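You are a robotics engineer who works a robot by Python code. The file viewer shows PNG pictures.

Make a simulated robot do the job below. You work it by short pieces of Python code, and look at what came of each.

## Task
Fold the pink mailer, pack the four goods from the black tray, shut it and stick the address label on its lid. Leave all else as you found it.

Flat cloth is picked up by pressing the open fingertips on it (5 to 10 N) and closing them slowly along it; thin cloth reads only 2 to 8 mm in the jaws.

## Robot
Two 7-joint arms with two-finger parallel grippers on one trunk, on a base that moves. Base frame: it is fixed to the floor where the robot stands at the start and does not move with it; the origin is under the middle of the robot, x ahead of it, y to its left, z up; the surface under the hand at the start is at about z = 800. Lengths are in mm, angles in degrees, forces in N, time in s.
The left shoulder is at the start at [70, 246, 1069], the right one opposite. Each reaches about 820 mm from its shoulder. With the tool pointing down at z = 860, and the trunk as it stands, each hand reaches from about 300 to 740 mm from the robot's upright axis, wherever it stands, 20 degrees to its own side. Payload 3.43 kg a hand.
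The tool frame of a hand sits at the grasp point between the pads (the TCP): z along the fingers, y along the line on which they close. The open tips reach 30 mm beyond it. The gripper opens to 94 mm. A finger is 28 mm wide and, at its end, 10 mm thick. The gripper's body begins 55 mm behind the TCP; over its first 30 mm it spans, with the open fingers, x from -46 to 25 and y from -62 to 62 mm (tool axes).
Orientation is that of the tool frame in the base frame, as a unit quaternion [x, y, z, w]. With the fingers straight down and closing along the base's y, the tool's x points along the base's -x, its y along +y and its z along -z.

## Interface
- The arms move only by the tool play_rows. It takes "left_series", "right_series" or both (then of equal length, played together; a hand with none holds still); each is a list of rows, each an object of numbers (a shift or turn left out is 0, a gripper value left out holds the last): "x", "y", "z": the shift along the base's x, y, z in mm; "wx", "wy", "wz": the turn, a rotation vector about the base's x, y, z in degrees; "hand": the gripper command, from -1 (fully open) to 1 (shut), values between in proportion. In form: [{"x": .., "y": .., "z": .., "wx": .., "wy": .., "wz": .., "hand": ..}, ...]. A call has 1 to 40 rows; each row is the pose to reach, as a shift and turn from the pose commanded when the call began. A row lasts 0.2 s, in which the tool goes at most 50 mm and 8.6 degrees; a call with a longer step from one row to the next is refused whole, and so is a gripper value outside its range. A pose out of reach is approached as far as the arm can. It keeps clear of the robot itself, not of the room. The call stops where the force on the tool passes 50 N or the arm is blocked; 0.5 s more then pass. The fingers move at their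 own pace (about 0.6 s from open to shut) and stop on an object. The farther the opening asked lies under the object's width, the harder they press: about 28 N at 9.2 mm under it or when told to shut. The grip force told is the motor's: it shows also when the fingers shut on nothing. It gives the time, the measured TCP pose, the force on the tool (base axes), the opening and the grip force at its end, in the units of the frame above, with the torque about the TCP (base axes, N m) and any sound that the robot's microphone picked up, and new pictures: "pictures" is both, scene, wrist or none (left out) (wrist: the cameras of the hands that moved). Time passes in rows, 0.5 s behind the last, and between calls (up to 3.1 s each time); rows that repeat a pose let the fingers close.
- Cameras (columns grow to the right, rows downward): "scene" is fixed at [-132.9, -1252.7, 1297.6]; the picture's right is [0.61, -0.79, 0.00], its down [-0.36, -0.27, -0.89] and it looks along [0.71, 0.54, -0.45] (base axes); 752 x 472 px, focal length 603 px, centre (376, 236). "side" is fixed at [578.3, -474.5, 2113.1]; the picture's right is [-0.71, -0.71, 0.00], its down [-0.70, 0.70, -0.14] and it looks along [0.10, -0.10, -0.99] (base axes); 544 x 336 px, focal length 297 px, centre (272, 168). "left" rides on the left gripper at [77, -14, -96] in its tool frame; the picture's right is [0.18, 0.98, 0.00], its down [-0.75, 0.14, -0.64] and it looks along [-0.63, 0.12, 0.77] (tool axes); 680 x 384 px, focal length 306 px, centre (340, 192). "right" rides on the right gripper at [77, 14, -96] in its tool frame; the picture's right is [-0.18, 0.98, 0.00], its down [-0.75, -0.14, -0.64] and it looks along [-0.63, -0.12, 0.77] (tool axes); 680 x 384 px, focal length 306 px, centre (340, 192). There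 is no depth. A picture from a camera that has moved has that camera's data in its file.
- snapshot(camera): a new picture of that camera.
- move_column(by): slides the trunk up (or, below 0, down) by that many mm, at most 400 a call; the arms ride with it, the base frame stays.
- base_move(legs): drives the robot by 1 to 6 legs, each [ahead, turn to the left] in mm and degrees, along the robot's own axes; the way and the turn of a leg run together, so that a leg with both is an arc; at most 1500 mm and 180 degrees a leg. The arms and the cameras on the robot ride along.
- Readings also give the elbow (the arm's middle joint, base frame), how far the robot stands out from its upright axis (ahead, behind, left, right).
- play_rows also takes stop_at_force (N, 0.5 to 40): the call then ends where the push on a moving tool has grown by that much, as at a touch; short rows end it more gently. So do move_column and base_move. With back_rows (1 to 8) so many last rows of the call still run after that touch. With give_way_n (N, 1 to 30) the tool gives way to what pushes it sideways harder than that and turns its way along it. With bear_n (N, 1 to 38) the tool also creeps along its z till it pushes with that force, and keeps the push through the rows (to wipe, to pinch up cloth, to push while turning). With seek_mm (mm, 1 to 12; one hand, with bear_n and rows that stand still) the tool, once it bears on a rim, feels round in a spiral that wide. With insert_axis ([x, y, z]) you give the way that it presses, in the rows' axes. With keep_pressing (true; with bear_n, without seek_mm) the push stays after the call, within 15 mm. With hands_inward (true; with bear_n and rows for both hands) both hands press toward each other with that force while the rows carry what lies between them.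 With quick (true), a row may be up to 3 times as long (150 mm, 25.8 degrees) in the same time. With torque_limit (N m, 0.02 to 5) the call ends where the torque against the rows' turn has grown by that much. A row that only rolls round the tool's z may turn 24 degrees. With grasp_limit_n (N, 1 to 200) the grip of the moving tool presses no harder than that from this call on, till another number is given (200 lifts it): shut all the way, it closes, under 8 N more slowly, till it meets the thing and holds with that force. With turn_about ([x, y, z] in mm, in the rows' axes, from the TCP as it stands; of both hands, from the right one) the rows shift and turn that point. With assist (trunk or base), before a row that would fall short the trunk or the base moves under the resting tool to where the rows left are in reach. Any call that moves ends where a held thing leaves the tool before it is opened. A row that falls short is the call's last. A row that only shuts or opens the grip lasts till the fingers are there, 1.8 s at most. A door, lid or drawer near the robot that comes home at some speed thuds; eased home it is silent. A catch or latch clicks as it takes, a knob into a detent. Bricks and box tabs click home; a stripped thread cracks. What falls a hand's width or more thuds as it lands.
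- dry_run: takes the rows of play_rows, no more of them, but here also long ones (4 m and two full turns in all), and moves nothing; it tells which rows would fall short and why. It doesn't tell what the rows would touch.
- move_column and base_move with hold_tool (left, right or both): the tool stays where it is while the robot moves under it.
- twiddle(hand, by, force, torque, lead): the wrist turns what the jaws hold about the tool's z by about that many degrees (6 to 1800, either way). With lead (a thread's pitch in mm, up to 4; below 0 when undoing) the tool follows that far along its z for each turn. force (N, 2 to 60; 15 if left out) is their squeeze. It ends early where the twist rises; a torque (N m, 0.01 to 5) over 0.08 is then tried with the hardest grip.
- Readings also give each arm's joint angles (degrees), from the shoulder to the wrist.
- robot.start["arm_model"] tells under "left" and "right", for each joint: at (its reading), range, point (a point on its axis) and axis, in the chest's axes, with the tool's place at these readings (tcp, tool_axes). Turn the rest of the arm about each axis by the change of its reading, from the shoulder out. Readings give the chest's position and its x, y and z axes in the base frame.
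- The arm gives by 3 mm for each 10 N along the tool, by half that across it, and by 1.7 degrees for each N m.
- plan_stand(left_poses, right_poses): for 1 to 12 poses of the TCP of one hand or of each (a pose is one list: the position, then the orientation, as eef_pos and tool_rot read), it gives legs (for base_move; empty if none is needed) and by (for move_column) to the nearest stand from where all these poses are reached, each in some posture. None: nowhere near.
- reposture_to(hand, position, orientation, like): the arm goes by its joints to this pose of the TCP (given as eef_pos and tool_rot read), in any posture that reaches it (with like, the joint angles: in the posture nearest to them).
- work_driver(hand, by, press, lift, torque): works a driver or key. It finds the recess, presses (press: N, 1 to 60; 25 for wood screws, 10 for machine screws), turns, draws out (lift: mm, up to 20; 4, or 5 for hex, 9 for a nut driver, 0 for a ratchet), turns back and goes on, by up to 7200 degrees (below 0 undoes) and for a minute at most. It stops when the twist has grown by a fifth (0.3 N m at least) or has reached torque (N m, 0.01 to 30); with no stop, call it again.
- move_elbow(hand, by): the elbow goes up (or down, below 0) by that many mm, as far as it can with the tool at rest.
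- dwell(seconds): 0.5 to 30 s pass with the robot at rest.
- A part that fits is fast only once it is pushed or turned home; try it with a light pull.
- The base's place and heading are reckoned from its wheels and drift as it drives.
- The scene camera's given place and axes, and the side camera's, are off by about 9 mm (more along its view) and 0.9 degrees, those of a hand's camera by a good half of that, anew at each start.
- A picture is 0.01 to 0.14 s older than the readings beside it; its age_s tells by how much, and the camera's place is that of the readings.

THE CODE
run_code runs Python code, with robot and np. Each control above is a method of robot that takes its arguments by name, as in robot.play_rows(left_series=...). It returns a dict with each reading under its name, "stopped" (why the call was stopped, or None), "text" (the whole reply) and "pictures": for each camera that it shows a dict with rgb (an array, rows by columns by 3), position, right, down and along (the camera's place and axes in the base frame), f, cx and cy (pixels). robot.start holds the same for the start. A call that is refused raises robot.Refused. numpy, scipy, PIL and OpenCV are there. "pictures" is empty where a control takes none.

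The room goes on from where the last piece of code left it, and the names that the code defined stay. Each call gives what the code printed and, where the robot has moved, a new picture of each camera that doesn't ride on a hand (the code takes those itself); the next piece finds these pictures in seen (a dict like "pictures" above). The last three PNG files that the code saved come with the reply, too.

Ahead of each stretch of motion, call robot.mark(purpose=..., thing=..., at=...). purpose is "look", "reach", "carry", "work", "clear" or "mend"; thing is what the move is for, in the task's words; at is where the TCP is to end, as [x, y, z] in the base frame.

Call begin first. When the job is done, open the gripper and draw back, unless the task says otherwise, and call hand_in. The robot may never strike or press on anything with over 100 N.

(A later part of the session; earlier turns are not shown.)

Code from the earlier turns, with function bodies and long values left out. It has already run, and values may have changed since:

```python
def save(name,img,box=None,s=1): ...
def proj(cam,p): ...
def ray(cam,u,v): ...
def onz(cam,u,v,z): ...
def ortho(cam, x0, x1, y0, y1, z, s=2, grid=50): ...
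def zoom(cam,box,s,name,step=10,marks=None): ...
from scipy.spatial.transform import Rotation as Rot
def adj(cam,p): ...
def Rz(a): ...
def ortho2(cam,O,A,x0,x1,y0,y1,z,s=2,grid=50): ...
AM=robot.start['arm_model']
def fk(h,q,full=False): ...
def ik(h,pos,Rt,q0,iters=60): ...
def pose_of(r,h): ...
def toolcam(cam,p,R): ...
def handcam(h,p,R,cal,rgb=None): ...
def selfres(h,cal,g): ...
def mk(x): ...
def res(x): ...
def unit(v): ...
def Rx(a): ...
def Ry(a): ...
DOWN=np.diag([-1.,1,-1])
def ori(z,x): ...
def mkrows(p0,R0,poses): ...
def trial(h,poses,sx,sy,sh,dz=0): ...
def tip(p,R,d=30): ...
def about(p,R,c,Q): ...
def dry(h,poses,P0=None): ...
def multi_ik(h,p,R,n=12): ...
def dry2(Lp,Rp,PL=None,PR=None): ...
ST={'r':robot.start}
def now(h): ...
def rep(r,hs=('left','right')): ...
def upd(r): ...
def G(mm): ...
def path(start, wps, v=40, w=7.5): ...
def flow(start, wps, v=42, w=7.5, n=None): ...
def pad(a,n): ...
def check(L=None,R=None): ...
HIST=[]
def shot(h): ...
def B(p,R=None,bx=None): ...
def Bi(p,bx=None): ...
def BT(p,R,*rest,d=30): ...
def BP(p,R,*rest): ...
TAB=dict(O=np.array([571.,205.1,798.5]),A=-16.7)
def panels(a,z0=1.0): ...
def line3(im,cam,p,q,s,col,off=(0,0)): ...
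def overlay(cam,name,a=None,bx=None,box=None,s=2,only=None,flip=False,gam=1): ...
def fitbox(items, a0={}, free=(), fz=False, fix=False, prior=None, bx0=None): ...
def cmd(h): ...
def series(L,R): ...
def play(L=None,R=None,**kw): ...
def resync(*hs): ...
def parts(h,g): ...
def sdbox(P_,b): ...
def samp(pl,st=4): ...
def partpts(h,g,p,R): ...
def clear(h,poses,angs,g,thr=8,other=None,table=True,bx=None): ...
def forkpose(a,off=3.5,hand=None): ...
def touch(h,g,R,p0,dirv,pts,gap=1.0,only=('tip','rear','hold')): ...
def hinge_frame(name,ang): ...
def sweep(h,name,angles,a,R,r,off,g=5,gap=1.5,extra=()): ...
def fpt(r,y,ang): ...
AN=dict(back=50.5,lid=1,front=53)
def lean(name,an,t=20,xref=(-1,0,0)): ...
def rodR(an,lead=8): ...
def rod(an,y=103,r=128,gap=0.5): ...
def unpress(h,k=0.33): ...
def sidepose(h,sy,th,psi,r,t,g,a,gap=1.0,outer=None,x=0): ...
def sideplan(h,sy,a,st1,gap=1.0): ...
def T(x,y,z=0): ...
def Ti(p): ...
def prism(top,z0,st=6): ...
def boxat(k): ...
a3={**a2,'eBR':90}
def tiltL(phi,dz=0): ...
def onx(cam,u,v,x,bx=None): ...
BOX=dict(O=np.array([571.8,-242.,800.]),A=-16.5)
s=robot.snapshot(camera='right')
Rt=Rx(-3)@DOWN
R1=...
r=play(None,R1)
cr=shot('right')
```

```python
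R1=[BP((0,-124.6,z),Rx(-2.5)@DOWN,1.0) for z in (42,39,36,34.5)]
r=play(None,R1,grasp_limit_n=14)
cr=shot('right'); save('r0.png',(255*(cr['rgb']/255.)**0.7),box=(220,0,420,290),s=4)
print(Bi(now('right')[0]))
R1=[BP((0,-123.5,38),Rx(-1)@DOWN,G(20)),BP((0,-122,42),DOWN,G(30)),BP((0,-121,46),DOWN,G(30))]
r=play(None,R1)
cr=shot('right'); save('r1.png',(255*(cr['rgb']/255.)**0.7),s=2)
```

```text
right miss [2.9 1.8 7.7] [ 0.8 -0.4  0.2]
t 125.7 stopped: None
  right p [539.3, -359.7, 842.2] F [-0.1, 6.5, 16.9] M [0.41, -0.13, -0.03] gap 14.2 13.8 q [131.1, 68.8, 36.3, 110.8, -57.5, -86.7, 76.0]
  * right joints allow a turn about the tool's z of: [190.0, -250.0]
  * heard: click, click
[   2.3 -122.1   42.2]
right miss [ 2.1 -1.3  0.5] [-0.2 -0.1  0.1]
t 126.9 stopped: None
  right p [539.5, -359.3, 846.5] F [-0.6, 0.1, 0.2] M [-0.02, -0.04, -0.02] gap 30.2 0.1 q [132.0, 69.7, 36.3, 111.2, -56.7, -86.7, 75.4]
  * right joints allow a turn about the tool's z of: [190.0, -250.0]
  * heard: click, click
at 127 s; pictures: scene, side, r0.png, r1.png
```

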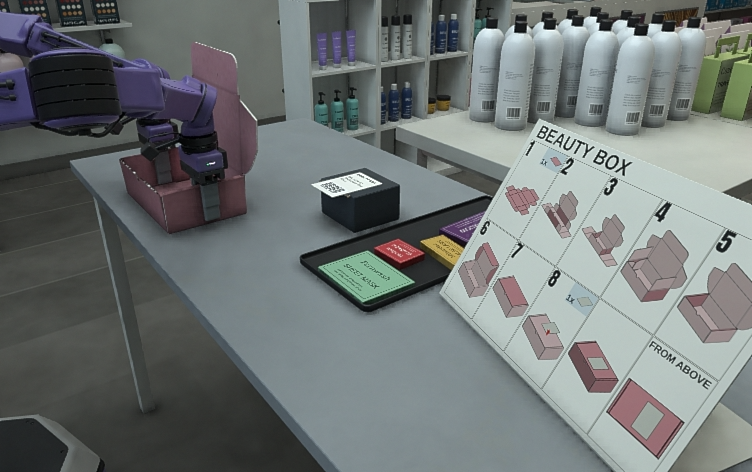

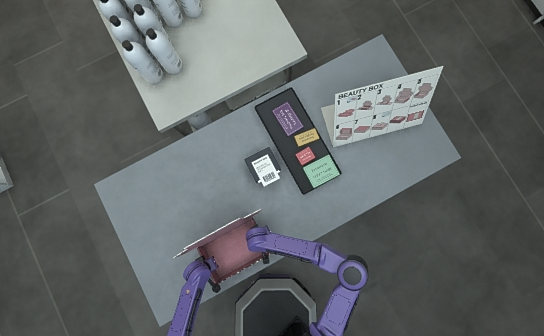

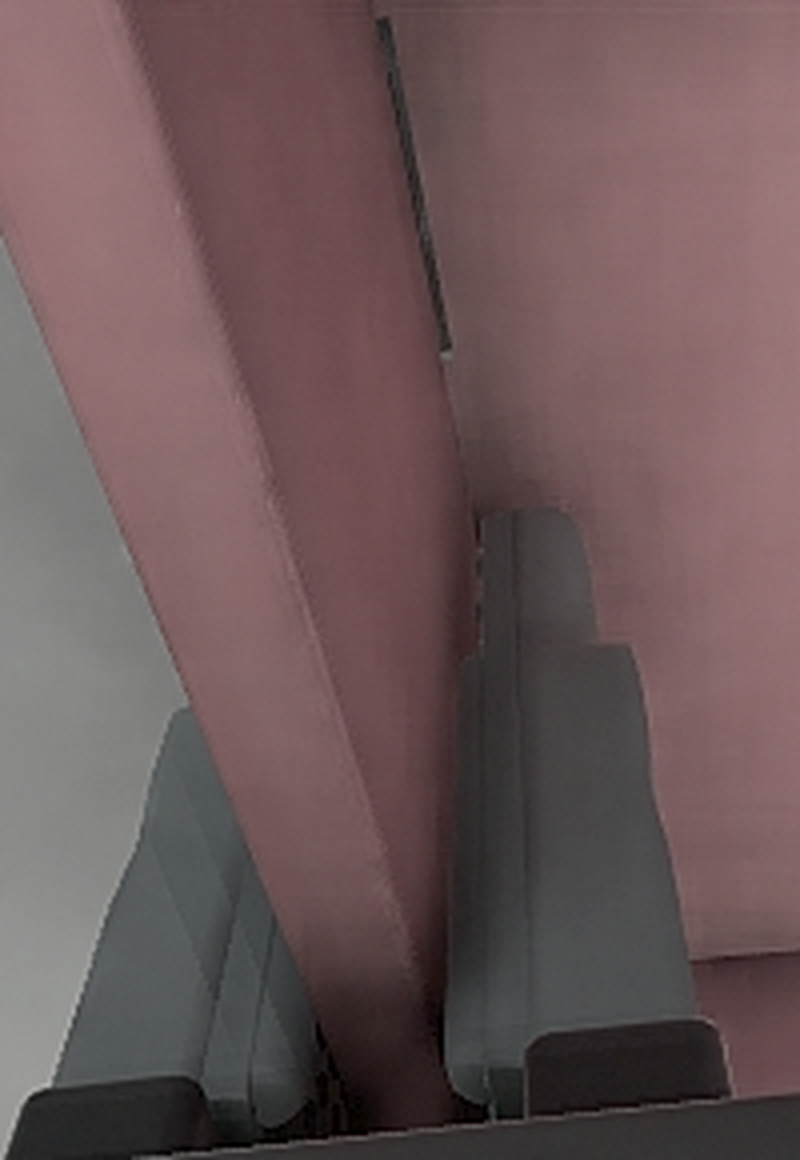

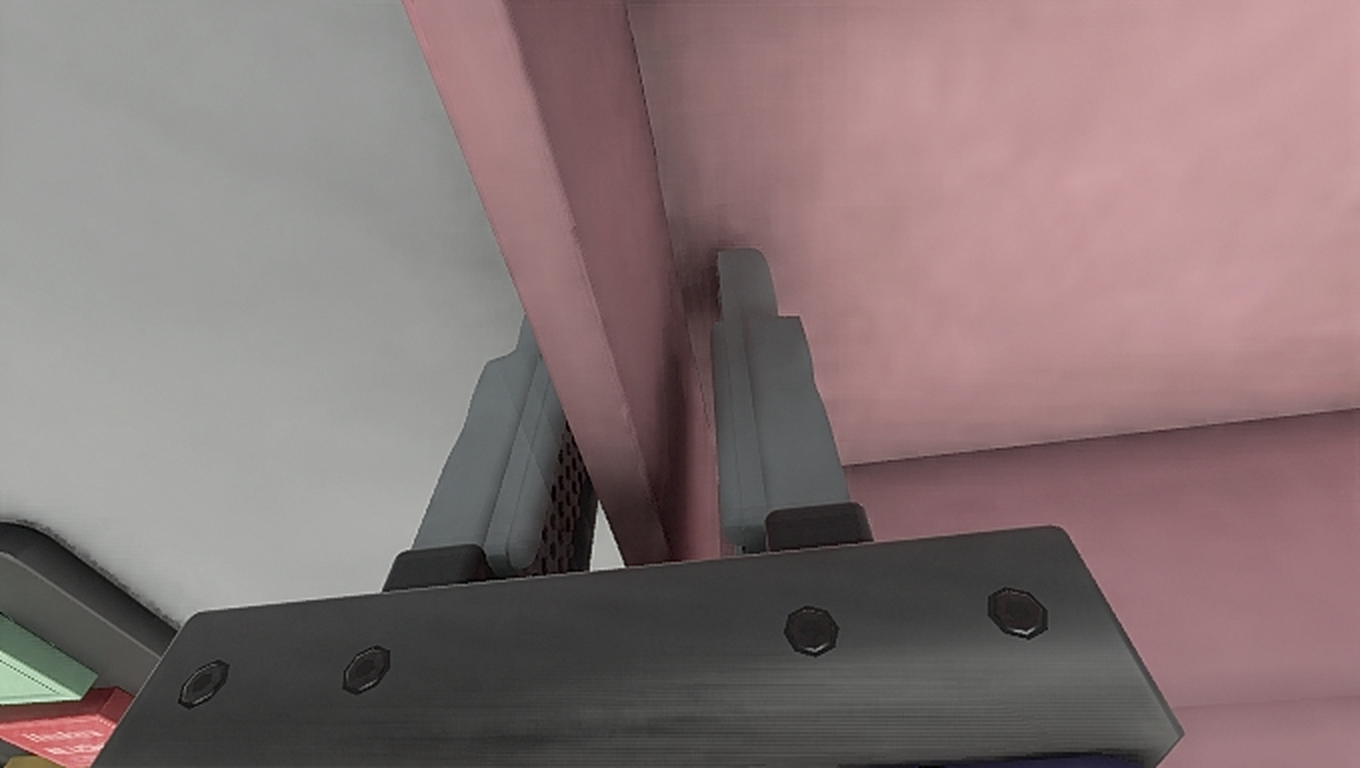

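```python
cp=[c for c in HIST if c['name']=='right'][-2]; cr=[c for c in HIST if c['name']=='right'][-1]
ims=[]
for c in (cp,cr):
    im=ortho2(c,BOX['O'],BOX['A'],-62,0,-130,-95,2.6,s=12,grid=5); ims.append((255*(im/255.)**0.7).astype(np.uint8))
cl=shot('left'); im=ortho2(cl,BOX['O'],BOX['A'],-62,0,95,130,2.6,s=12,grid=5); ims.append((255*(im/255.)**0.7).astype(np.uint8))
save('o.png',np.concatenate(ims,1))
save('r1.png',(255*(cr['rgb']/255.)**0.7),box=(280,0,380,140),s=7)
print(r['text'])
```

```text
clock: 126.9
left_eef_pos: [606.9, -124.6, 840.3]
left_tool_rot: [0.144, 0.99, -0.001, 0.002]
left_force: [-1.6, -1.1, 10.9]
left_moment: [-0.24, -0.75, -0.12]
left_finger_gap: 13.0
left_finger_force: 28.3
left_joint angles: [108.5, -19.4, 49.2, 52.8, -21.7, -80.2, 62.6]
left_elbow: [413.4, 127.2, 1135.3]
right_eef_pos: [539.5, -359.3, 846.5]
right_tool_rot: [0.143, 0.99, -0.002, 0.001]
right_force: [-0.6, 0.1, 0.2]
right_moment: [-0.02, -0.04, -0.02]
right_finger_gap: 30.2
right_finger_force: 0.1
right_joint angles: [132.0, 69.7, 36.3, 111.2, -56.7, -86.7, 75.4]
right_elbow: [258.5, -511.4, 1133.2]
right joints allow a turn about the tool's z of: [190.0, -250.0]
trunk travel left (down, up): [-649.0, 191.0]
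robot x, y, heading: [84.5, -0.2, -0.2]
stands out: [577.0, 272.0, 316.0, 587.0]
chest position: [83.6, 1.4, 1070.0]
chest axes: [[1.0, -0.0011, 0.0013], [0.0011, 1.0, -0.0001], [-0.0013, 0.0001, 1.0]]
heard: click, click
at 127 s; pictures: o.png, r1.png
```

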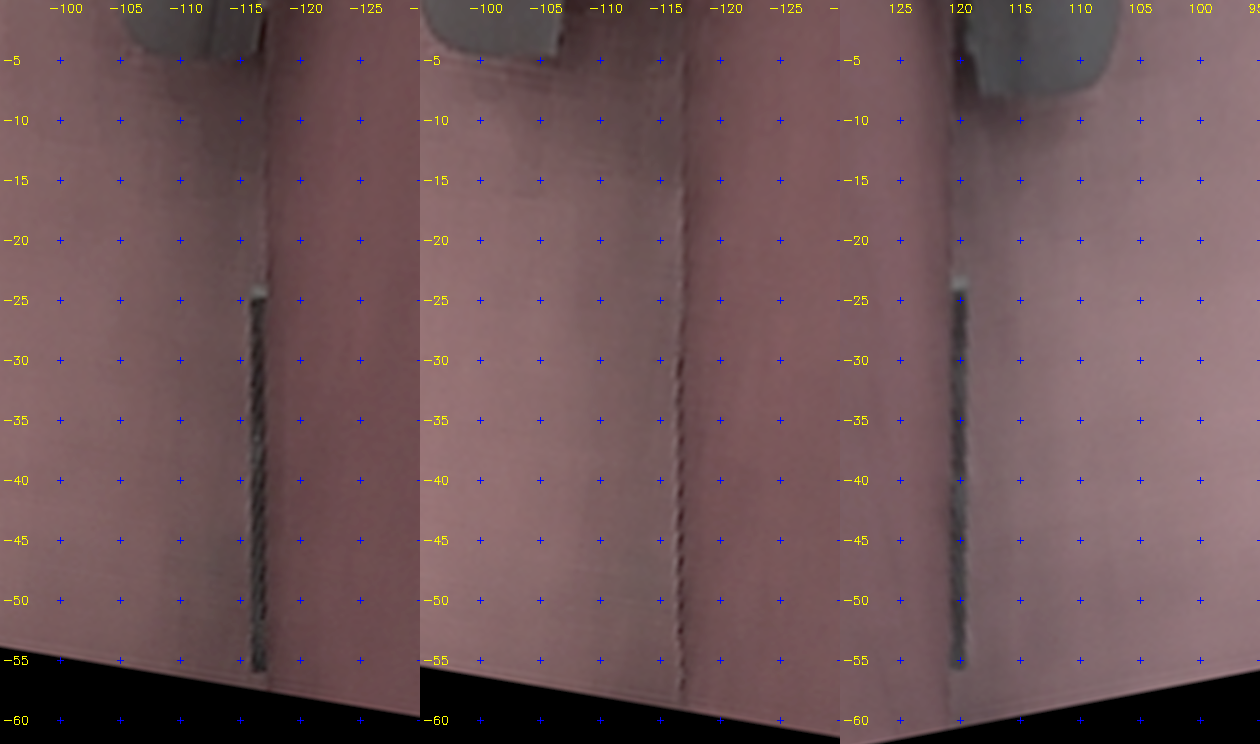

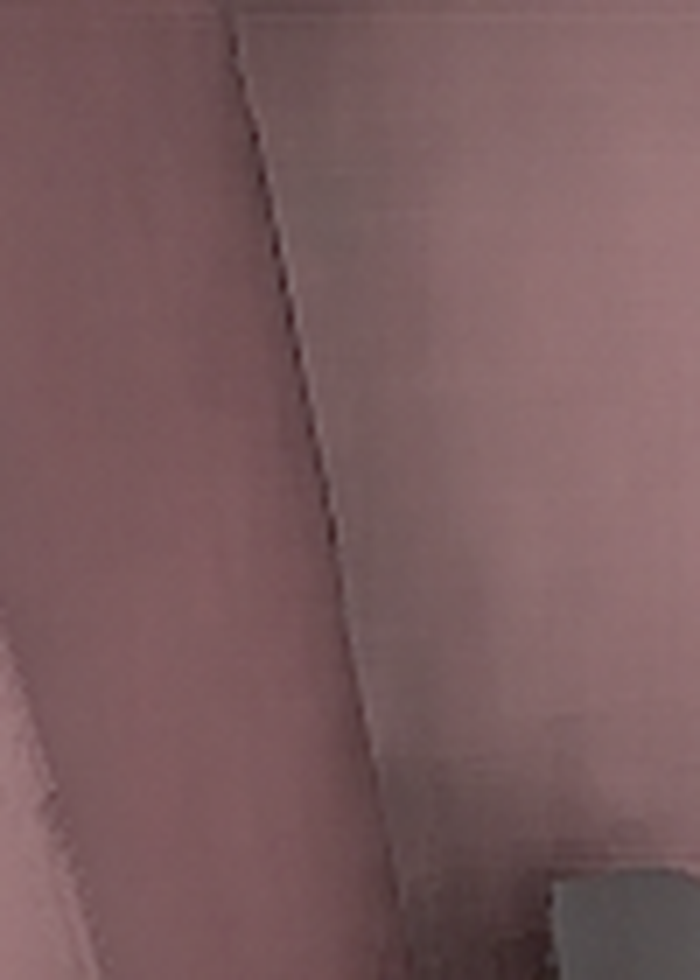

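```python
AN={**AN,'eFR':90,'eBR':90,'sR':90,'iR':180}
def avg(name,n=6):
    cs=[shot(name) for _ in range(n)]; c=dict(cs[-1]); c['rgb']=np.mean([x['rgb'] for x in cs],0).astype(np.uint8); return c
sc=avg('scene'); sd=avg('side')
zoom(sc,(290,190,510,320),6,'z1.png'); zoom(sd,(240,60,450,200),6,'z2.png')
im=ortho2(sc,TAB['O'],TAB['A'],150,680,-1080,-760,13,s=2.2,grid=50); im2=ortho2(sd,TAB['O'],TAB['A'],150,680,-1080,-760,13,s=2.2,grid=50)
save('o.png',(255*(np.concatenate([im,im2],1)/255.)**0.7))
```

```text
at 127 s; pictures: z1.png, z2.png, o.png
```

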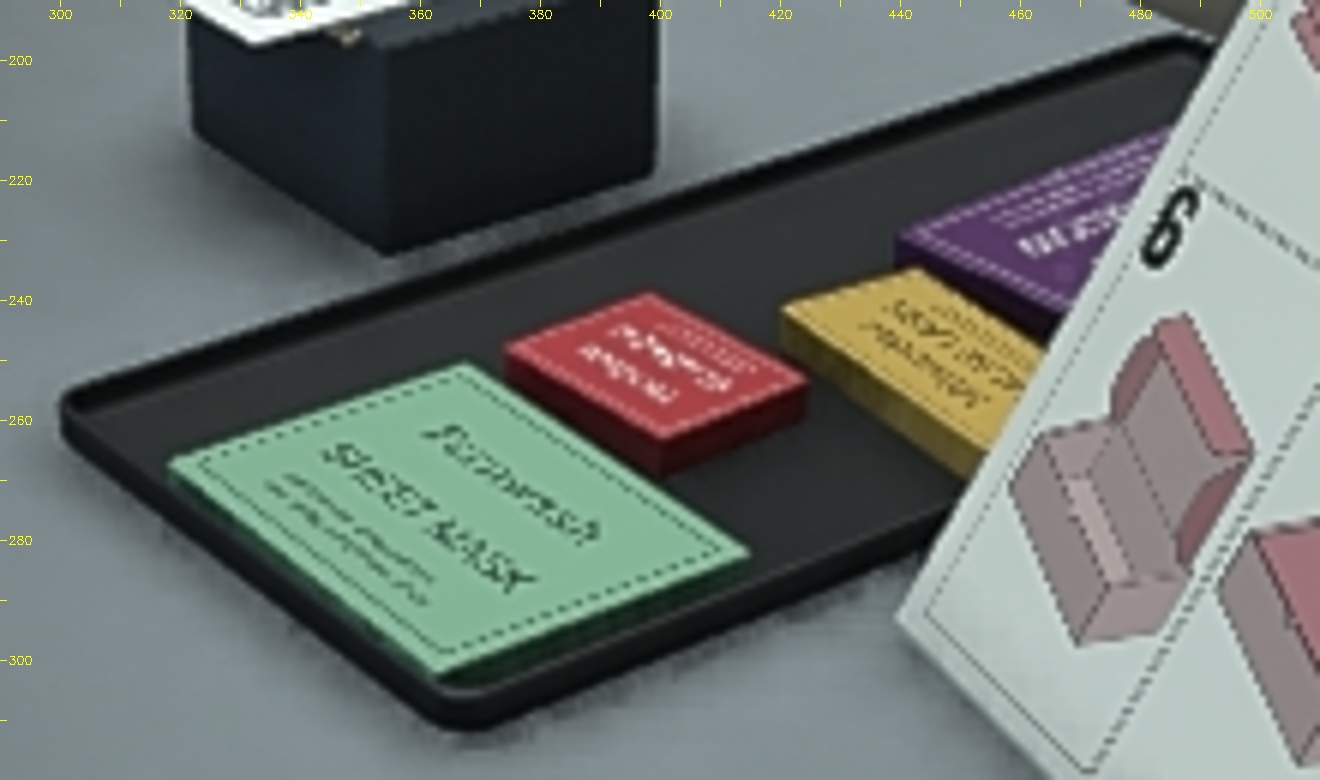

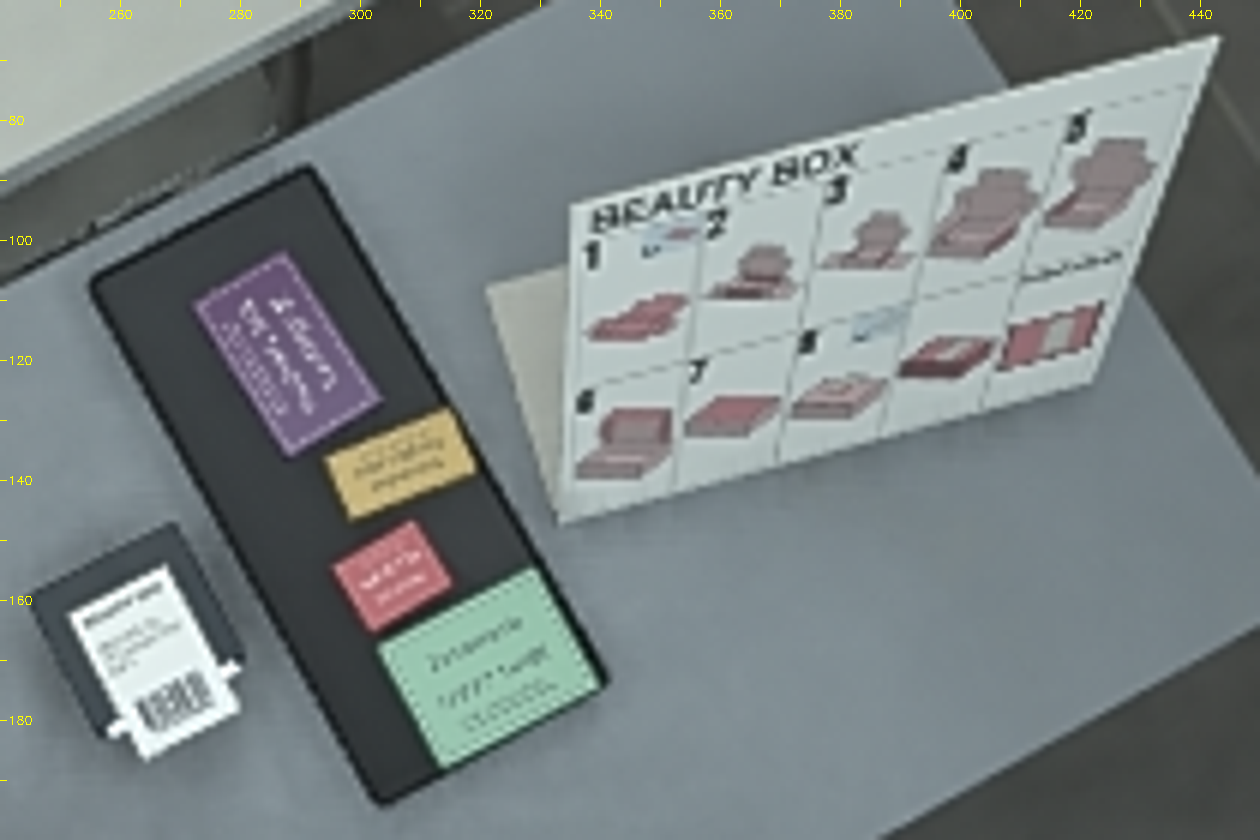

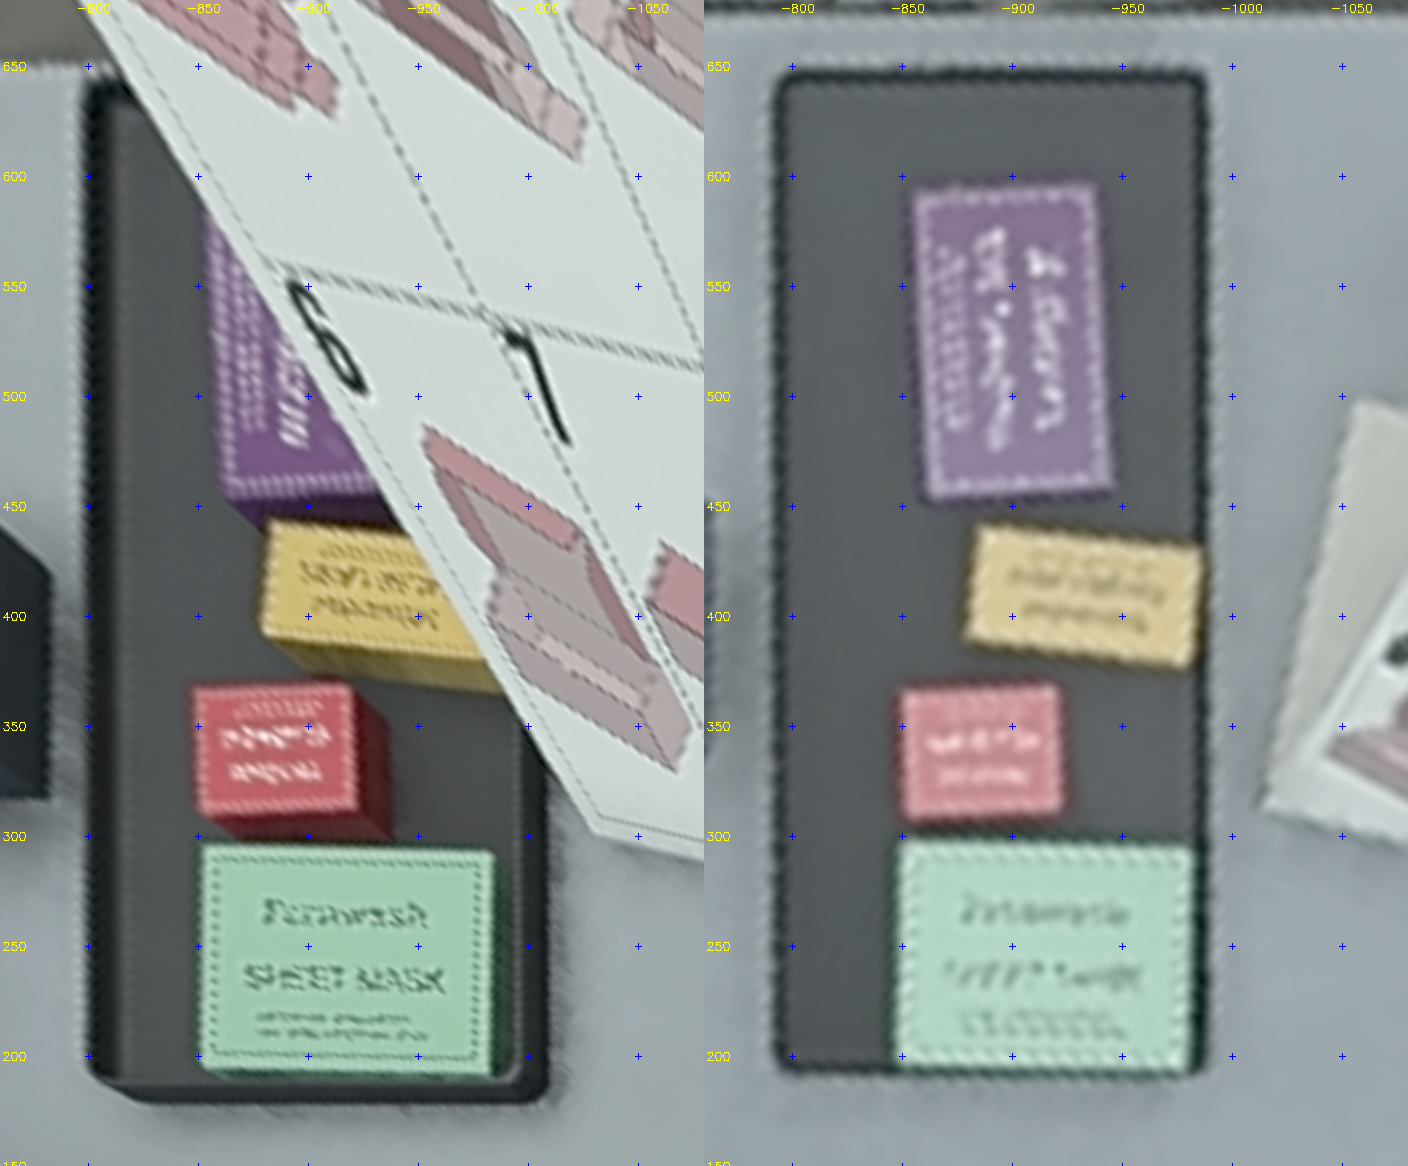

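```python
def tri(obs):
    A=np.zeros((3,3)); b=np.zeros(3)
    for c,(u,v) in obs:
        d=ray(c,u,v); M=np.eye(3)-np.outer(d,d); A+=M; b+=M@c['position']
    p=np.linalg.solve(A,b); return p
for nm,a_,b_ in [('cardBL',(439.3,293.5),(333,147)),('cardTL',(539,119.5),(335,94)),('maskFL',(317.7,267.3),(313.7,188.3)),('maskBL',(367.3,250.2),(302.7,167.2)),('maskBR',(415,281.8),(329.2,154.8)),('maskFR',(363,302.3),(340.2,174.5)),('redFL',(373.8,247.8),(302.3,165.6)),('redBL',(398.3,238.6),(295.5,154)),('redBR',(424.8,253.3),(309,146.5)),('redFR',(400.3,263.2),(315.5,157.5)),('yFL',(419.7,240.5),(298.3,146.7)),('yBL',(443,234.6),(294,136.3)),('pFL',(439.3,229),(288.3,136.3))]:
    print(nm,np.round(Ti(tri([(sc,a_),(sd,b_)])),1))
cTL=tri([(sc,(539,119.5)),(sd,(335,94))])
print('cardTR',Ti(onz(sd,443.5,66,cTL[2])),'cardBR',Ti(onz(sd,422,123.5,803)))
print('purple',[np.round(Ti(onz(sd,u,v,816)),1) for u,v in [(288.3,136.3),(272,110.2),(287.5,101.6),(303.8,127)]])
print('yellow',[np.round(Ti(onz(sd,u,v,816)),1) for u,v in [(298.3,146.7),(294,136.3),(315.3,127.8),(319.8,138.5)]])
```

```text
cardBL [  315.3 -1016.8     0.7]
cardTL [  461.9 -1050.7   261.8]
maskFL [ 196.3 -848.    10.3]
maskBL [ 298.8 -850.    11.7]
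maskBR [ 292.9 -981.8   12.7]
maskFR [ 193.3 -980.4   11.6]
redFL [ 307.7 -852.9   14.4]
redBL [ 366.1 -850.8   14.6]
redBR [ 367.6 -920.6   14.1]
redFR [ 311.3 -922.1   13.5]
yFL [ 390.4 -878.9   14.6]
yBL [ 441.  -885.1   14.2]
pFL [ 453.  -862.5   13.5]
cardTR [  362.9 -1462.3   261.8] cardBR [  216.9 -1425.4     3. ]
purple [array([ 452.6, -862.1,   16. ]), array([ 594. , -855.9,   16. ]), array([ 595.9, -937.2,   16. ]), array([ 456.7, -944. ,   16. ])]
yellow [array([ 389.7, -878.3,   16. ]), array([ 440.3, -884.5,   16. ]), array([ 428.8, -987.5,   16. ]), array([ 376.4, -980.8,   16. ])]
at 127 s; pictures: none, as the robot has not moved
```

```python
def TP(p,R,*rest): return B(p,R,bx=TAB)+tuple(rest)
def base_now():
    x,y,a=ST['r']['robot x, y, heading']; return dict(O=np.array([x,y,0.]),A=a)
def stand(xT,yT,hT):
    o=T(xT,yT); o[2]=0; return dict(O=o,A=hT+TAB['A'])
def virt(S,ps):
    b=base_now(); Q=Rz(b['A']-S['A']); return (b['O']+Q@(ps[0]-S['O']),Q@ps[1])+tuple(ps[2:])
def q7(ps): return [float(v) for v in np.r_[ps[0],Rot.from_matrix(ps[1]).as_quat()]]
def pst(S,L=None,R=None):
    kw={}
    if L: kw['left_poses']=[q7(virt(S,p)) for p in L]
    if R: kw['right_poses']=[q7(virt(S,p)) for p in R]
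    r=robot.plan_stand(**kw); return r['text'] if r else r
def lidf(a):
    b=np.radians(a['back']); t=np.radians(a['back']+a['lid'])
    return np.array([79+78*np.cos(b),0,1+78*np.sin(b)]),np.array([np.cos(t),0,np.sin(t)]),np.array([-np.sin(t),0,np.cos(t)])
def wingpose(sy,a,u=42,v=124,gam=18,bx=None):
    H,ev,en=lidf(a); th=np.radians(a['wL' if sy>0 else 'wR']); ey=np.array([0,sy,0.]); eu=ey*np.cos(th)+en*np.sin(th); g=np.radians(gam)
    return B(H+ey*114+ev*v+eu*u,ori(-(np.cos(g)*ev+np.sin(g)*eu),eu),bx=bx)
def tuckpose(a,u=40,y=-117,tilt=0,bx=None,off=0):
    H,ev,en=lidf(a); th=np.radians(a['tuck']); d=ev*np.cos(th)+en*np.sin(th); n=en*np.cos(th)-ev*np.sin(th); t=np.radians(tilt)
    return B(H+ev*155+d*u+n*off+[0,y,0],ori(np.array([0,1.,0])*np.cos(t)+d*np.sin(t),-d),bx=bx)
def sidetip(sy,yedge,z,g=40,t=22,x=0):
    # pose whose OUTER pad's lower edge is at (x,yedge,z); sy=+1 left hand
    R=Rx(-sy*t)@DOWN; e=np.array([x,yedge,z])-R[:,1]*sy*g/2; return (e-R[:,2]*30,R)
SM=stand(-260,-640,-22); SC=stand(-260,-640,32)
BOX3=dict(O=T(215,-343),A=32+TAB['A'])
print('mask',pst(SM,[TP(*sidetip(1,-830,6,x=245))],[TP(*sidetip(-1,-982,6,x=245))]))
print('place',pst(SC,[B(*sidetip(1,66,6),bx=BOX3),B(*sidetip(1,66,110),bx=BOX3)],[B(*sidetip(-1,-66,6),bx=BOX3),B(*sidetip(-1,-66,110),bx=BOX3)]))
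print('picks',pst(SC,None,[TP((520,-900,35),Rz(2)@DOWN),TP((520,-900,130),Rz(2)@DOWN),TP((409,-933,35),Rz(-96)@DOWN),TP((338,-887,35),DOWN),B((0,0,45),Rz(-90)@DOWN,bx=BOX3),B((0,0,140),Rz(-90)@DOWN,bx=BOX3)]))
As=[{**AN,'wL':w,'wR':w,'lid':l} for w,l in [(0,1),(45,1),(92,1),(92,30),(92,63)]]
print('wings',pst(SC,[wingpose(1,a,bx=BOX3) for a in As],[wingpose(-1,a,bx=BOX3) for a in As]))
At=[{**As[-1],'tuck':t,'lid':l} for t,l in [(0,58),(50,58),(96,58),(96,73)]]
print('tuck',pst(SC,[B((-30,40,160),DOWN,bx=BOX3)],[tuckpose(a,bx=BOX3) for a in At]))
for nm,x in [('camleft',(0,1,0)),('camright',(0,-1,0))]:
    print('label',nm,pst(SC,None,[TP((305,-697,74),ori((1,0,0),x)),B((-53,0,100),ori((1,0,-0.3),x),bx=BOX3)]))
print('carry',pst(base_now(),[B((0,123.3,45),DOWN,bx=BOX3)]))
```

```text
mask legs: [[0.0, 45.0], [106.1, 0.0], [0.0, -45.0]]
by: 0.0
place legs: [[0.0, 63.4], [167.7, 0.0], [0.0, -63.4]]
by: 0.0
picks legs: [[225.0, 0.0]]
by: 0.0
wings legs: [[0.0, 63.4], [167.7, 0.0], [0.0, -63.4]]
by: 100.0
tuck legs: [[75.0, 0.0]]
by: 0.0
label camleft legs: []
by: 0.0
label camright legs: []
by: 0.0
carry legs: [[0.0, -45.0], [106.1, 0.0], [0.0, 45.0]]
by: 0.0
at 127 s; pictures: scene, side
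```

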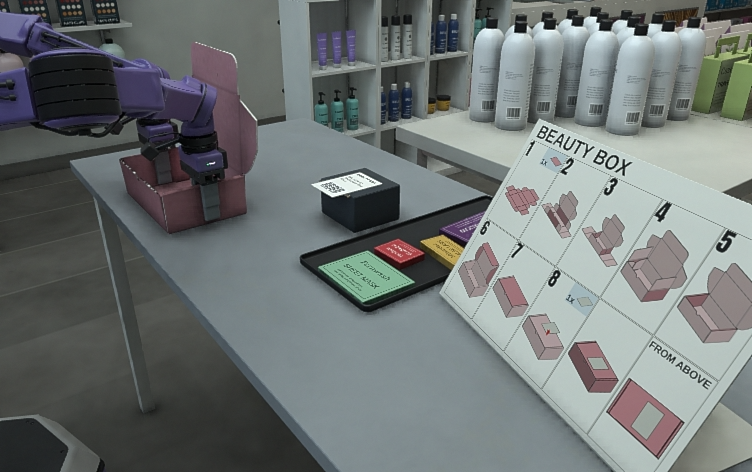

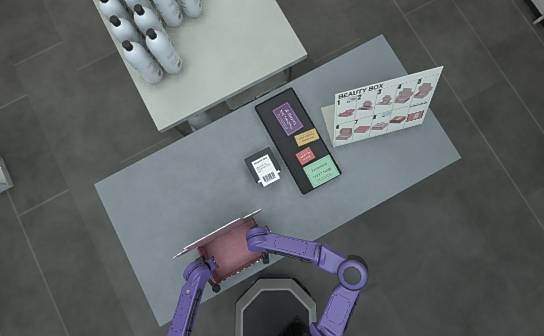

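```python
rng=np.random.default_rng(0)
def reach(h,S,ps,dz=0,n=12):
    Q=Rz(-S['A']); p=Q@(ps[0]-S['O'])-np.array([0,0,1069+dz]); R=Q@ps[1]
    lo,hi=np.array(AM[h]['range']).T; best=None
    sh=np.array([69.9,246.1*(1 if h=='left' else -1),0]); w=p-R[:,2]*190
    for k in range(n):
        q0=np.array(ST['r'][h+'_joint angles']) if k==0 else lo+(hi-lo)*rng.uniform(0.2,0.8,7)
        q,e,ea=ik(h,p,R,q0); m=np.minimum(q-lo,hi-q).min()
        sc_=(e>1 or ea>0.5, -m if e<=1 else e)
        if best is None or sc_<best[0]: best=(sc_,q,e,m)
    return 'wr%4d err%5.1f marg%4d q%s'%(np.linalg.norm(w-sh),best[2],best[3],np.round(best[1]).astype(int).tolist())
def rs(nm,S,h,pp,dz=0):
    for p in pp: print(nm,h,reach(h,S,p,dz))
rs('mask',SM,'left',[TP(*sidetip(1,-830,6,x=245))]); rs('mask',SM,'right',[TP(*sidetip(-1,-982,6,x=245))])
rs('place',SC,'left',[B(*sidetip(1,66,6),bx=BOX3)]); rs('place',SC,'right',[B(*sidetip(-1,-66,6),bx=BOX3)])
rs('picks',SC,'right',[TP((520,-900,35),Rz(2)@DOWN),TP((409,-933,35),Rz(-96)@DOWN),TP((338,-887,35),DOWN),B((0,0,45),Rz(-90)@DOWN,bx=BOX3),B((0,0,140),Rz(-90)@DOWN,bx=BOX3)])
rs('wing',SC,'left',[wingpose(1,a,bx=BOX3) for a in As]); rs('wing',SC,'right',[wingpose(-1,a,bx=BOX3) for a in As])
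rs('tuck',SC,'right',[tuckpose(a,bx=BOX3) for a in At])
rs('carry',base_now(),'left',[B((0,123.3,45),DOWN,bx=BOX3)])
print(AM['left']['range'],AM['right']['range'])
```

```text
mask left wr 481 err  0.0 marg  50 q[81, 28, 93, 91, 61, 80, -118]
mask right wr 555 err  0.1 marg  50 q[97, 27, 68, 66, -29, -85, 32]
place left wr 506 err  0.1 marg  54 q[84, 32, 90, 83, -57, -82, 72]
place right wr 506 err  0.0 marg  54 q[90, 31, 81, 83, -52, -76, 69]
picks right wr 598 err  0.2 marg  43 q[111, 29, -35, 46, 48, -79, 3]
picks right wr 496 err  0.0 marg  54 q[82, 93, 91, 86, 60, 99, -89]
picks right wr 417 err  0.0 marg  36 q[97, 101, 77, 108, -62, -102, 70]
picks right wr 549 err  0.2 marg  30 q[73, 8, 110, 69, 25, 123, -77]
picks right wr 552 err  0.0 marg  32 q[97, 10, 90, 68, 58, 115, -70]
wing left wr 608 err  0.1 marg  36 q[108, 16, 68, 38, 96, 111, 75]
wing left wr 542 err  0.2 marg  54 q[108, 31, 82, 71, -42, -97, 24]
wing left wr 529 err  0.0 marg  48 q[101, 26, 94, 76, -57, -113, 89]
wing left wr 383 err  0.0 marg  28 q[97, 43, 90, 116, -96, -97, 107]
wing left wr 318 err  0.0 marg  13 q[68, 47, 89, 130, -40, 101, -117]
wing right wr 608 err  0.1 marg  36 q[106, 17, 75, 39, -17, -114, -30]
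wing right wr 542 err  0.0 marg  53 q[112, 31, 75, 71, -38, -93, 21]
wing right wr 529 err  0.1 marg  48 q[113, 25, 76, 76, -49, -99, 82]
wing right wr 383 err  0.0 marg  28 q[136, 30, 49, 116, 56, 63, -105]
wing right wr 318 err  0.0 marg  13 q[97, 42, 61, 130, -31, 103, -99]
tuck right wr 430 err  0.0 marg  19 q[53, 61, 123, 104, 144, 61, 25]
tuck right wr 431 err  0.0 marg  32 q[133, 15, 0, 104, 108, -104, 139]
tuck right wr 455 err  0.0 marg  45 q[123, 36, 20, 98, 78, -82, 92]
tuck right wr 458 err  0.0 marg  46 q[113, 42, 28, 97, 68, -76, 75]
carry left wr 582 err  0.0 marg  19 q[89, -3, 85, 54, -56, -103, 105]
[[-66.0, 170.0], [-23.0, 147.0], [-147.0, 147.0], [2.0, 144.0], [-164.0, 164.0], [-164.0, 164.0], [-172.0, 172.0]] [[-66.0, 170.0], [-23.0, 147.0], [-147.0, 147.0], [2.0, 144.0], [-164.0, 164.0], [-164.0, 164.0], [-172.0, 172.0]]
at 127 s; pictures: none, as the robot has not moved
```

```python
def vdry(S,L=None,R=None,up=True):
    f=lambda h,pp:([(cmd(h)[0]+[0,0,90],cmd(h)[1])] if up else [])+[virt(S,p) for p in pp]
    t=robot.dry_run(**series(f('left',L) if L else None,f('right',R) if R else None))['text']; return t
lpark=(base_now()['O']+np.array([430,330,1000.]),DOWN)
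def unv(S,ps):
    b=base_now(); Q=Rz(S['A']-b['A']); return (S['O']+Q@(ps[0]-b['O']),Q@ps[1])
print('mask',vdry(SM,[TP(*sidetip(1,-830,110,x=245)),TP(*sidetip(1,-830,6,x=245))],[TP(*sidetip(-1,-982,110,x=245)),TP(*sidetip(-1,-982,6,x=245))]))
print('place',vdry(SC,[B(*sidetip(1,66,110),bx=BOX3),B(*sidetip(1,66,6),bx=BOX3)],[B(*sidetip(-1,-66,110),bx=BOX3),B(*sidetip(-1,-66,6),bx=BOX3)]))
print('picks',vdry(SC,[unv(SC,lpark)],[TP((520,-900,130),Rz(2)@DOWN),TP((520,-900,35),Rz(2)@DOWN),TP((520,-900,130),Rz(2)@DOWN),B((0,0,140),Rz(-90)@DOWN,bx=BOX3),B((0,0,45),Rz(-90)@DOWN,bx=BOX3),B((0,0,140),Rz(-90)@DOWN,bx=BOX3),TP((409,-933,135),Rz(-96)@DOWN),TP((409,-933,35),Rz(-96)@DOWN),TP((338,-887,35),DOWN)]))
print('wings',vdry(SC,[B((0,150,250),DOWN,bx=BOX3)]+[wingpose(1,a,bx=BOX3) for a in As],[B((0,-150,250),DOWN,bx=BOX3)]+[wingpose(-1,a,bx=BOX3) for a in As]+[tuckpose(At[0],y=-180,bx=BOX3)]+[tuckpose(a,bx=BOX3) for a in At]))
print('carry',vdry(base_now(),[B((0,123.3,45),DOWN,bx=BOX3)],None,False))
```

```text
Traceback (most recent call last):
  File "code88", line 8, in <module>
    print('mask',vdry(SM,[TP(*sidetip(1,-830,110,x=245)),TP(*sidetip(1,-830,6,x=245))],[TP(*sidetip(-1,-982,110,x=245)),TP(*sidetip(-1,-982,6,x=245))]))
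                 ~~~~^^^^^^^^^^^^^^^^^^^^^^^^^^^^^^^^^^^^^^^^^^^^^^^^^^^^^^^^^^^^^^^^^^^^^^^^^^^^^^^^^^^^^^^^^^^^^^^^^^^^^^^^^^^^^^^^^^^^^^^^^^^^^^^^^^
  File "code88", line 4, in vdry
    t=robot.dry_run(**series(f('left',L) if L else None,f('right',R) if R else None))['text']; return t
                      ~~~~~~^^^^^^^^^^^^^^^^^^^^^^^^^^^^^^^^^^^^^^^^^^^^^^^^^^^^^^^^
  File "code21", line 6, in series
    if L and R: n=max(len(L),len(R)); L=pad(L,n); R=pad(R,n)
                                        ~~~^^^^^
  File "code15", line 41, in pad
    def pad(a,n): return a+[(a[-1][0],a[-1][1],a[-1][2])]*(n-len(a))
                                               ~~~~~^^^
IndexError: tuple index out of range
at 127 s; pictures: none, as the robot has not moved
```

```python
def pad(a,n): return a+[a[-1]]*(n-len(a))
print('mask',vdry(SM,[TP(*sidetip(1,-830,110,x=245)),TP(*sidetip(1,-830,6,x=245))],[TP(*sidetip(-1,-982,110,x=245)),TP(*sidetip(-1,-982,6,x=245))]))
print('place',vdry(SC,[B(*sidetip(1,66,110),bx=BOX3),B(*sidetip(1,66,6),bx=BOX3)],[B(*sidetip(-1,-66,110),bx=BOX3),B(*sidetip(-1,-66,6),bx=BOX3)]))
print('picks',vdry(SC,[unv(SC,lpark)],[TP((520,-900,130),Rz(2)@DOWN),TP((520,-900,35),Rz(2)@DOWN),TP((520,-900,130),Rz(2)@DOWN),B((0,0,140),Rz(-90)@DOWN,bx=BOX3),B((0,0,45),Rz(-90)@DOWN,bx=BOX3),B((0,0,140),Rz(-90)@DOWN,bx=BOX3),TP((409,-933,135),Rz(-96)@DOWN),TP((409,-933,35),Rz(-96)@DOWN),TP((338,-887,35),DOWN)]))
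print('wings',vdry(SC,[B((0,150,250),DOWN,bx=BOX3)]+[wingpose(1,a,bx=BOX3) for a in As],[B((0,-150,250),DOWN,bx=BOX3)]+[wingpose(-1,a,bx=BOX3) for a in As]+[tuckpose(At[0],y=-180,bx=BOX3)]+[tuckpose(a,bx=BOX3) for a in At]))
print('carry',vdry(base_now(),[B((0,123.3,45),DOWN,bx=BOX3)],None,False))
```

```text
mask every row is in reach
place every row is in reach
picks every row is in reach
wings right hand would fall short: row 8, 9, 10, 11 (row 8: joint 5, 7 at its end (1 is at the shoulder); short by 93.0 mm and 94.0 degrees; another posture of the arm reaches the last pose; with assist the robot looks for a place from which the rows are in reach)
carry every row is in reach
at 127 s; pictures: scene, side
```

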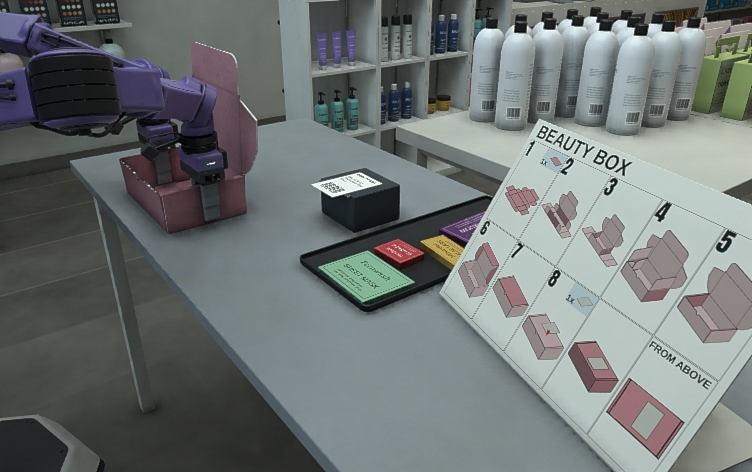

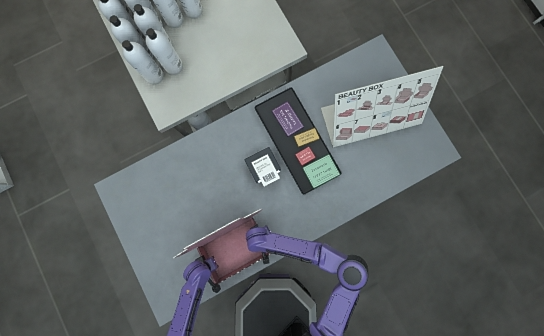

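```python
pl,Rl=cmd('left'); pm,Rm=now('left')
g0=Bi(pm); print('grip in box',g0)
z0=pm[2]
Lc=[(pm+[0,0,-1],Rl,1.0),(pm+[0,0,1],Rl,1.0),(pm+[0,0,3],Rl,1.0)]
dA=BOX3['A']-BOX['A']; pe=B(g0,bx=BOX3)
N=10
for k in range(1,N+1):
    u=k/N; s=0.5*u+0.5*(3*u*u-2*u**3)
    Lc.append((pm+(pe-pm)*s+[0,0,5 if k<N-1 else (3 if k<N else 1)],Rz(dA*s)@Rl,1.0))
Re=Lc[-1][1]
back=np.array([-60,0,0.])
Ltr=virt(SM,TP(*sidetip(1,-835,135,x=245))); Ltr=(Ltr[0]+back+[0,25,0],Ltr[1],G(40))
Rtr=virt(SM,TP(*sidetip(-1,-975,135,x=245))); Rtr=(Rtr[0]+back,Rtr[1],G(40))
Lo=[(pe+[0,0,1],Re,G(40)),(pe+[0,0,3],Re,G(40))]+flow((pe+[0,0,3],Re),[(pe+[0,0,50],Re,G(40)),(pe+[-10,0,100],Re,G(40)),Ltr],v=38)
pr,Rr=cmd('right')
Rc=flow((pr,Rr),[(pr+[0,0,45],Rr,G(34)),(pr+[-8,-5,95],Rr,G(34)),(Rtr[0]+[0,-50,0],Rtr[1],G(40)),Rtr],v=36,n=15)
Lall=Lc+Lo; print(len(Lall),len(Rc),Ltr[0],Rtr[0])
def boxk(k):
    p,R,_=Lc[min(k,len(Lc)-1)]; A=BOX['A']+np.degrees(Rot.from_matrix(R@Rl.T).as_rotvec()[2]); O=p-Rz(A)@g0; O[2]=800; return dict(O=O,A=A)
for k in range(1,len(Lall),2):
    l=Lall[k]; rr=Rc[min(k,len(Rc)-1)]
    print(k,end=' '); clear('right',[rr],AN,36,thr=25,other=partpts('left',40,l[0],l[1]),bx=boxk(k))
clear('left',Lo,AN,40,thr=25,bx=BOX3)
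check(Lall,Rc)
```

```text
grip in box [  0.3 122.5  40.3]
23 15 [568.5  24.5 970.3] [ 615.1 -116.9  970.3]
1 right clear: {('tip+', 'eFR'): (20.0, 0), ('rear+', 'eFR'): (23.1, 0), ('tip-', 'eFR'): (16.0, 0), ('rear-', 'eFR'): (20.2, 0), ('tip+', 'eBR'): (20.0, 0), ('rear+', 'eBR'): (23.4, 0), ('tip-', 'eBR'): (16.0, 0), ('rear-', 'eBR'): (20.6, 0), ('tip+', 'sR'): (22.5, 0), ('rear+', 'sR'): (21.1, 0), ('tip-', 'sR'): (13.5, 0), ('rear-', 'sR'): (12.8, 0), ('tip+', 'pR'): (16.0, 0), ('rear+', 'pR'): (15.0, 0), ('tip-', 'pR'): (13.5, 0), ('rear-', 'pR'): (12.8, 0), ('tip+', 'iR'): (16.0, 0), ('rear+', 'iR'): (15.0, 0), ('tip-', 'iR'): (20.0, 0), ('rear-', 'iR'): (18.7, 0)}
3 right clear: {}
5 right clear: {}
7 right clear: {}
9 right clear: {}
11 right clear: {('tip+', 'other'): (19.1, 0), ('rear+', 'other'): (19.4, 0), ('body', 'other'): (12.2, 0)}
13 right clear: {('tip+', 'other'): (-2.6, 0), ('rear+', 'other'): (-7.8, 0), ('hold+', 'other'): (-4.9, 0), ('tip-', 'other'): (9.3, 0), ('rear-', 'other'): (16.9, 0), ('body', 'other'): (-16.4, 0), ('conn', 'other'): (13.7, 0), ('wrist', 'other'): (11.1, 0)}
15 right clear: {('tip+', 'other'): (0.6, 0), ('rear+', 'other'): (-7.0, 0), ('hold+', 'other'): (-3.1, 0), ('tip-', 'other'): (2.0, 0), ('rear-', 'other'): (2.0, 0), ('body', 'other'): (-21.9, 0), ('conn', 'other'): (-2.3, 0), ('wrist', 'other'): (-4.1, 0), ('wrist2', 'other'): (14.6, 0)}
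17 right clear: {('tip+', 'other'): (2.7, 0), ('rear+', 'other'): (0.7, 0), ('hold+', 'other'): (-0.3, 0), ('tip-', 'other'): (14.2, 0), ('rear-', 'other'): (1.9, 0), ('hold-', 'other'): (17.6, 0), ('body', 'other'): (-22.3, 0), ('conn', 'other'): (0.3, 0), ('wrist', 'other'): (-4.0, 0), ('wrist2', 'other'): (-1.9, 0)}
19 right clear: {('tip+', 'other'): (-2.1, 0), ('rear+', 'other'): (-3.7, 0), ('hold+', 'other'): (-5.1, 0), ('body', 'other'): (-13.3, 0), ('conn', 'other'): (18.3, 0), ('wrist', 'other'): (23.7, 0)}
21 right clear: {}
left clear: {('tip+', 'base'): (19.9, 0), ('tip-', 'base'): (10.3, 0), ('tip+', 'eFL'): (19.6, 3), ('rear+', 'eFL'): (17.3, 2), ('tip-', 'eFL'): (20.4, 0), ('rear-', 'eFL'): (18.1, 0), ('body', 'eFL'): (21.5, 0), ('tip+', 'eBL'): (19.5, 3), ('rear+', 'eBL'): (17.2, 2), ('tip-', 'eBL'): (20.5, 3), ('rear-', 'eBL'): (18.2, 1), ('body', 'eBL'): (21.6, 0), ('tip+', 'sL'): (17.0, 3), ('rear+', 'sL'): (14.7, 2), ('hold+', 'sL'): (20.3, 0), ('tip-', 'sL'): (22.9, 0), ('rear-', 'sL'): (20.6, 0), ('body', 'sL'): (17.3, 0), ('rear+', 'pL'): (14.7, 2), ('hold+', 'pL'): (20.3, 0), ('rear-', 'pL'): (14.1, 0), ('hold-', 'pL'): (19.8, 0), ('body', 'pL'): (17.3, 0), ('tip+', 'iL'): (23.5, 3), ('rear+', 'iL'): (21.2, 2), ('tip-', 'iL'): (16.4, 0), ('rear-', 'iL'): (14.1, 0), ('hold-', 'iL'): (19.8, 0), ('body', 'iL'): (17.3, 0), 'table': (11.3, 0), ('tip+', 'pL'): (17.0, 3), ('tip-', 'pL'): (16.4, 3)}
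dry 23 15 left hand would fall short: row 16 (row 16: the arm would meet the other arm; short by 12.0 mm and 0.0 degrees; another posture of the arm reaches the last pose; with assist the robot looks for a place from which the rows are in reach)
right hand would fall short: row 14, 15 (row 14: the arm would meet the other arm; short by 10.0 mm and 0.0 degrees; the last pose is in reach with the trunk moved by -150.0 mm; with assist the robot looks for a place from which the rows are in reach)
at 127 s; pictures: scene, side
```

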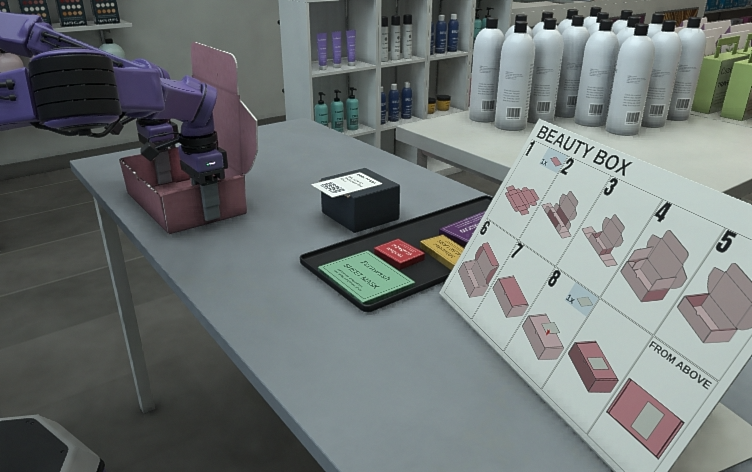

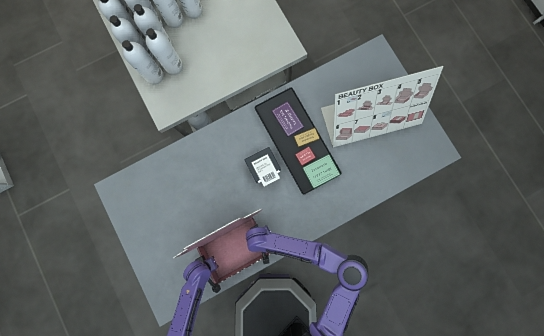

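```python
Rtr=(np.array([590,-240,970.]),Rtr[1],G(40))
Rc=flow((pr,Rr),[(pr+[0,0,45],Rr,G(34)),(pr+[0,0,95],Rr,G(34)),Rtr],v=30,n=16)
for k in range(3,len(Lall),2):
    l=Lall[k]; rr=Rc[min(k,len(Rc)-1)]
    print(k,end=' '); clear('right',[rr],AN,36,thr=25,other=partpts('left',40,l[0],l[1]),bx=boxk(k))
if check(Lall,Rc):
    robot.mark(purpose='carry',thing='pink mailer',at=[float(x) for x in pe])
    r=play(Lall,Rc,grasp_limit_n=200)
    BOX=dict(BOX3)
    cr=shot('right'); cl=shot('left'); sc=shot('scene'); sd=shot('side')
    overlay(cr,'r.png',AN,s=2); overlay(sc,'s.png',AN,box=(100,0,420,280),s=4); overlay(cl,'l.png',AN,s=2)
```

```text
3 right clear: {('tip+', 'eFR'): (17.2, 0), ('tip-', 'eFR'): (20.1, 0), ('tip+', 'eBR'): (19.9, 0), ('tip-', 'eBR'): (24.4, 0), ('tip+', 'sR'): (18.0, 0), ('tip-', 'sR'): (17.1, 0), ('tip+', 'pR'): (11.5, 0), ('tip-', 'pR'): (17.1, 0), ('tip+', 'iR'): (11.5, 0), ('tip-', 'iR'): (23.6, 0)}
5 right clear: {}
7 right clear: {}
9 right clear: {}
11 right clear: {}
13 right clear: {}
15 right clear: {}
17 right clear: {}
19 right clear: {}
21 right clear: {}
dry 23 16 every row is in reach
left miss [2.1 2.8 2.2] [-0.2 -0.1  0.3]
right miss [ 0.5 -0.3  0. ] [ 0.  -0.2  0.4]
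t 132.9 stopped: None
  left p [570.6, 27.3, 972.5] F [-0.2, 0.9, 0.5] M [0.0, 0.01, -0.04] gap 39.7 0.1 q [140.8, 22.2, 45.8, 106.1, -26.1, -51.0, 86.5]
  right p [590.5, -240.3, 970.0] F [-0.3, -0.1, 0.2] M [-0.01, -0.04, 0.03] gap 40.1 0.0 q [126.4, 52.8, 54.3, 93.3, -18.2, -96.3, 36.5]
  * left joints allow a turn about the tool's z of: [300.0, -140.0]
  * right joints allow a turn about the tool's z of: [190.0, -260.0]
at 133 s; pictures: scene, side, r.png, s.png, l.png
```

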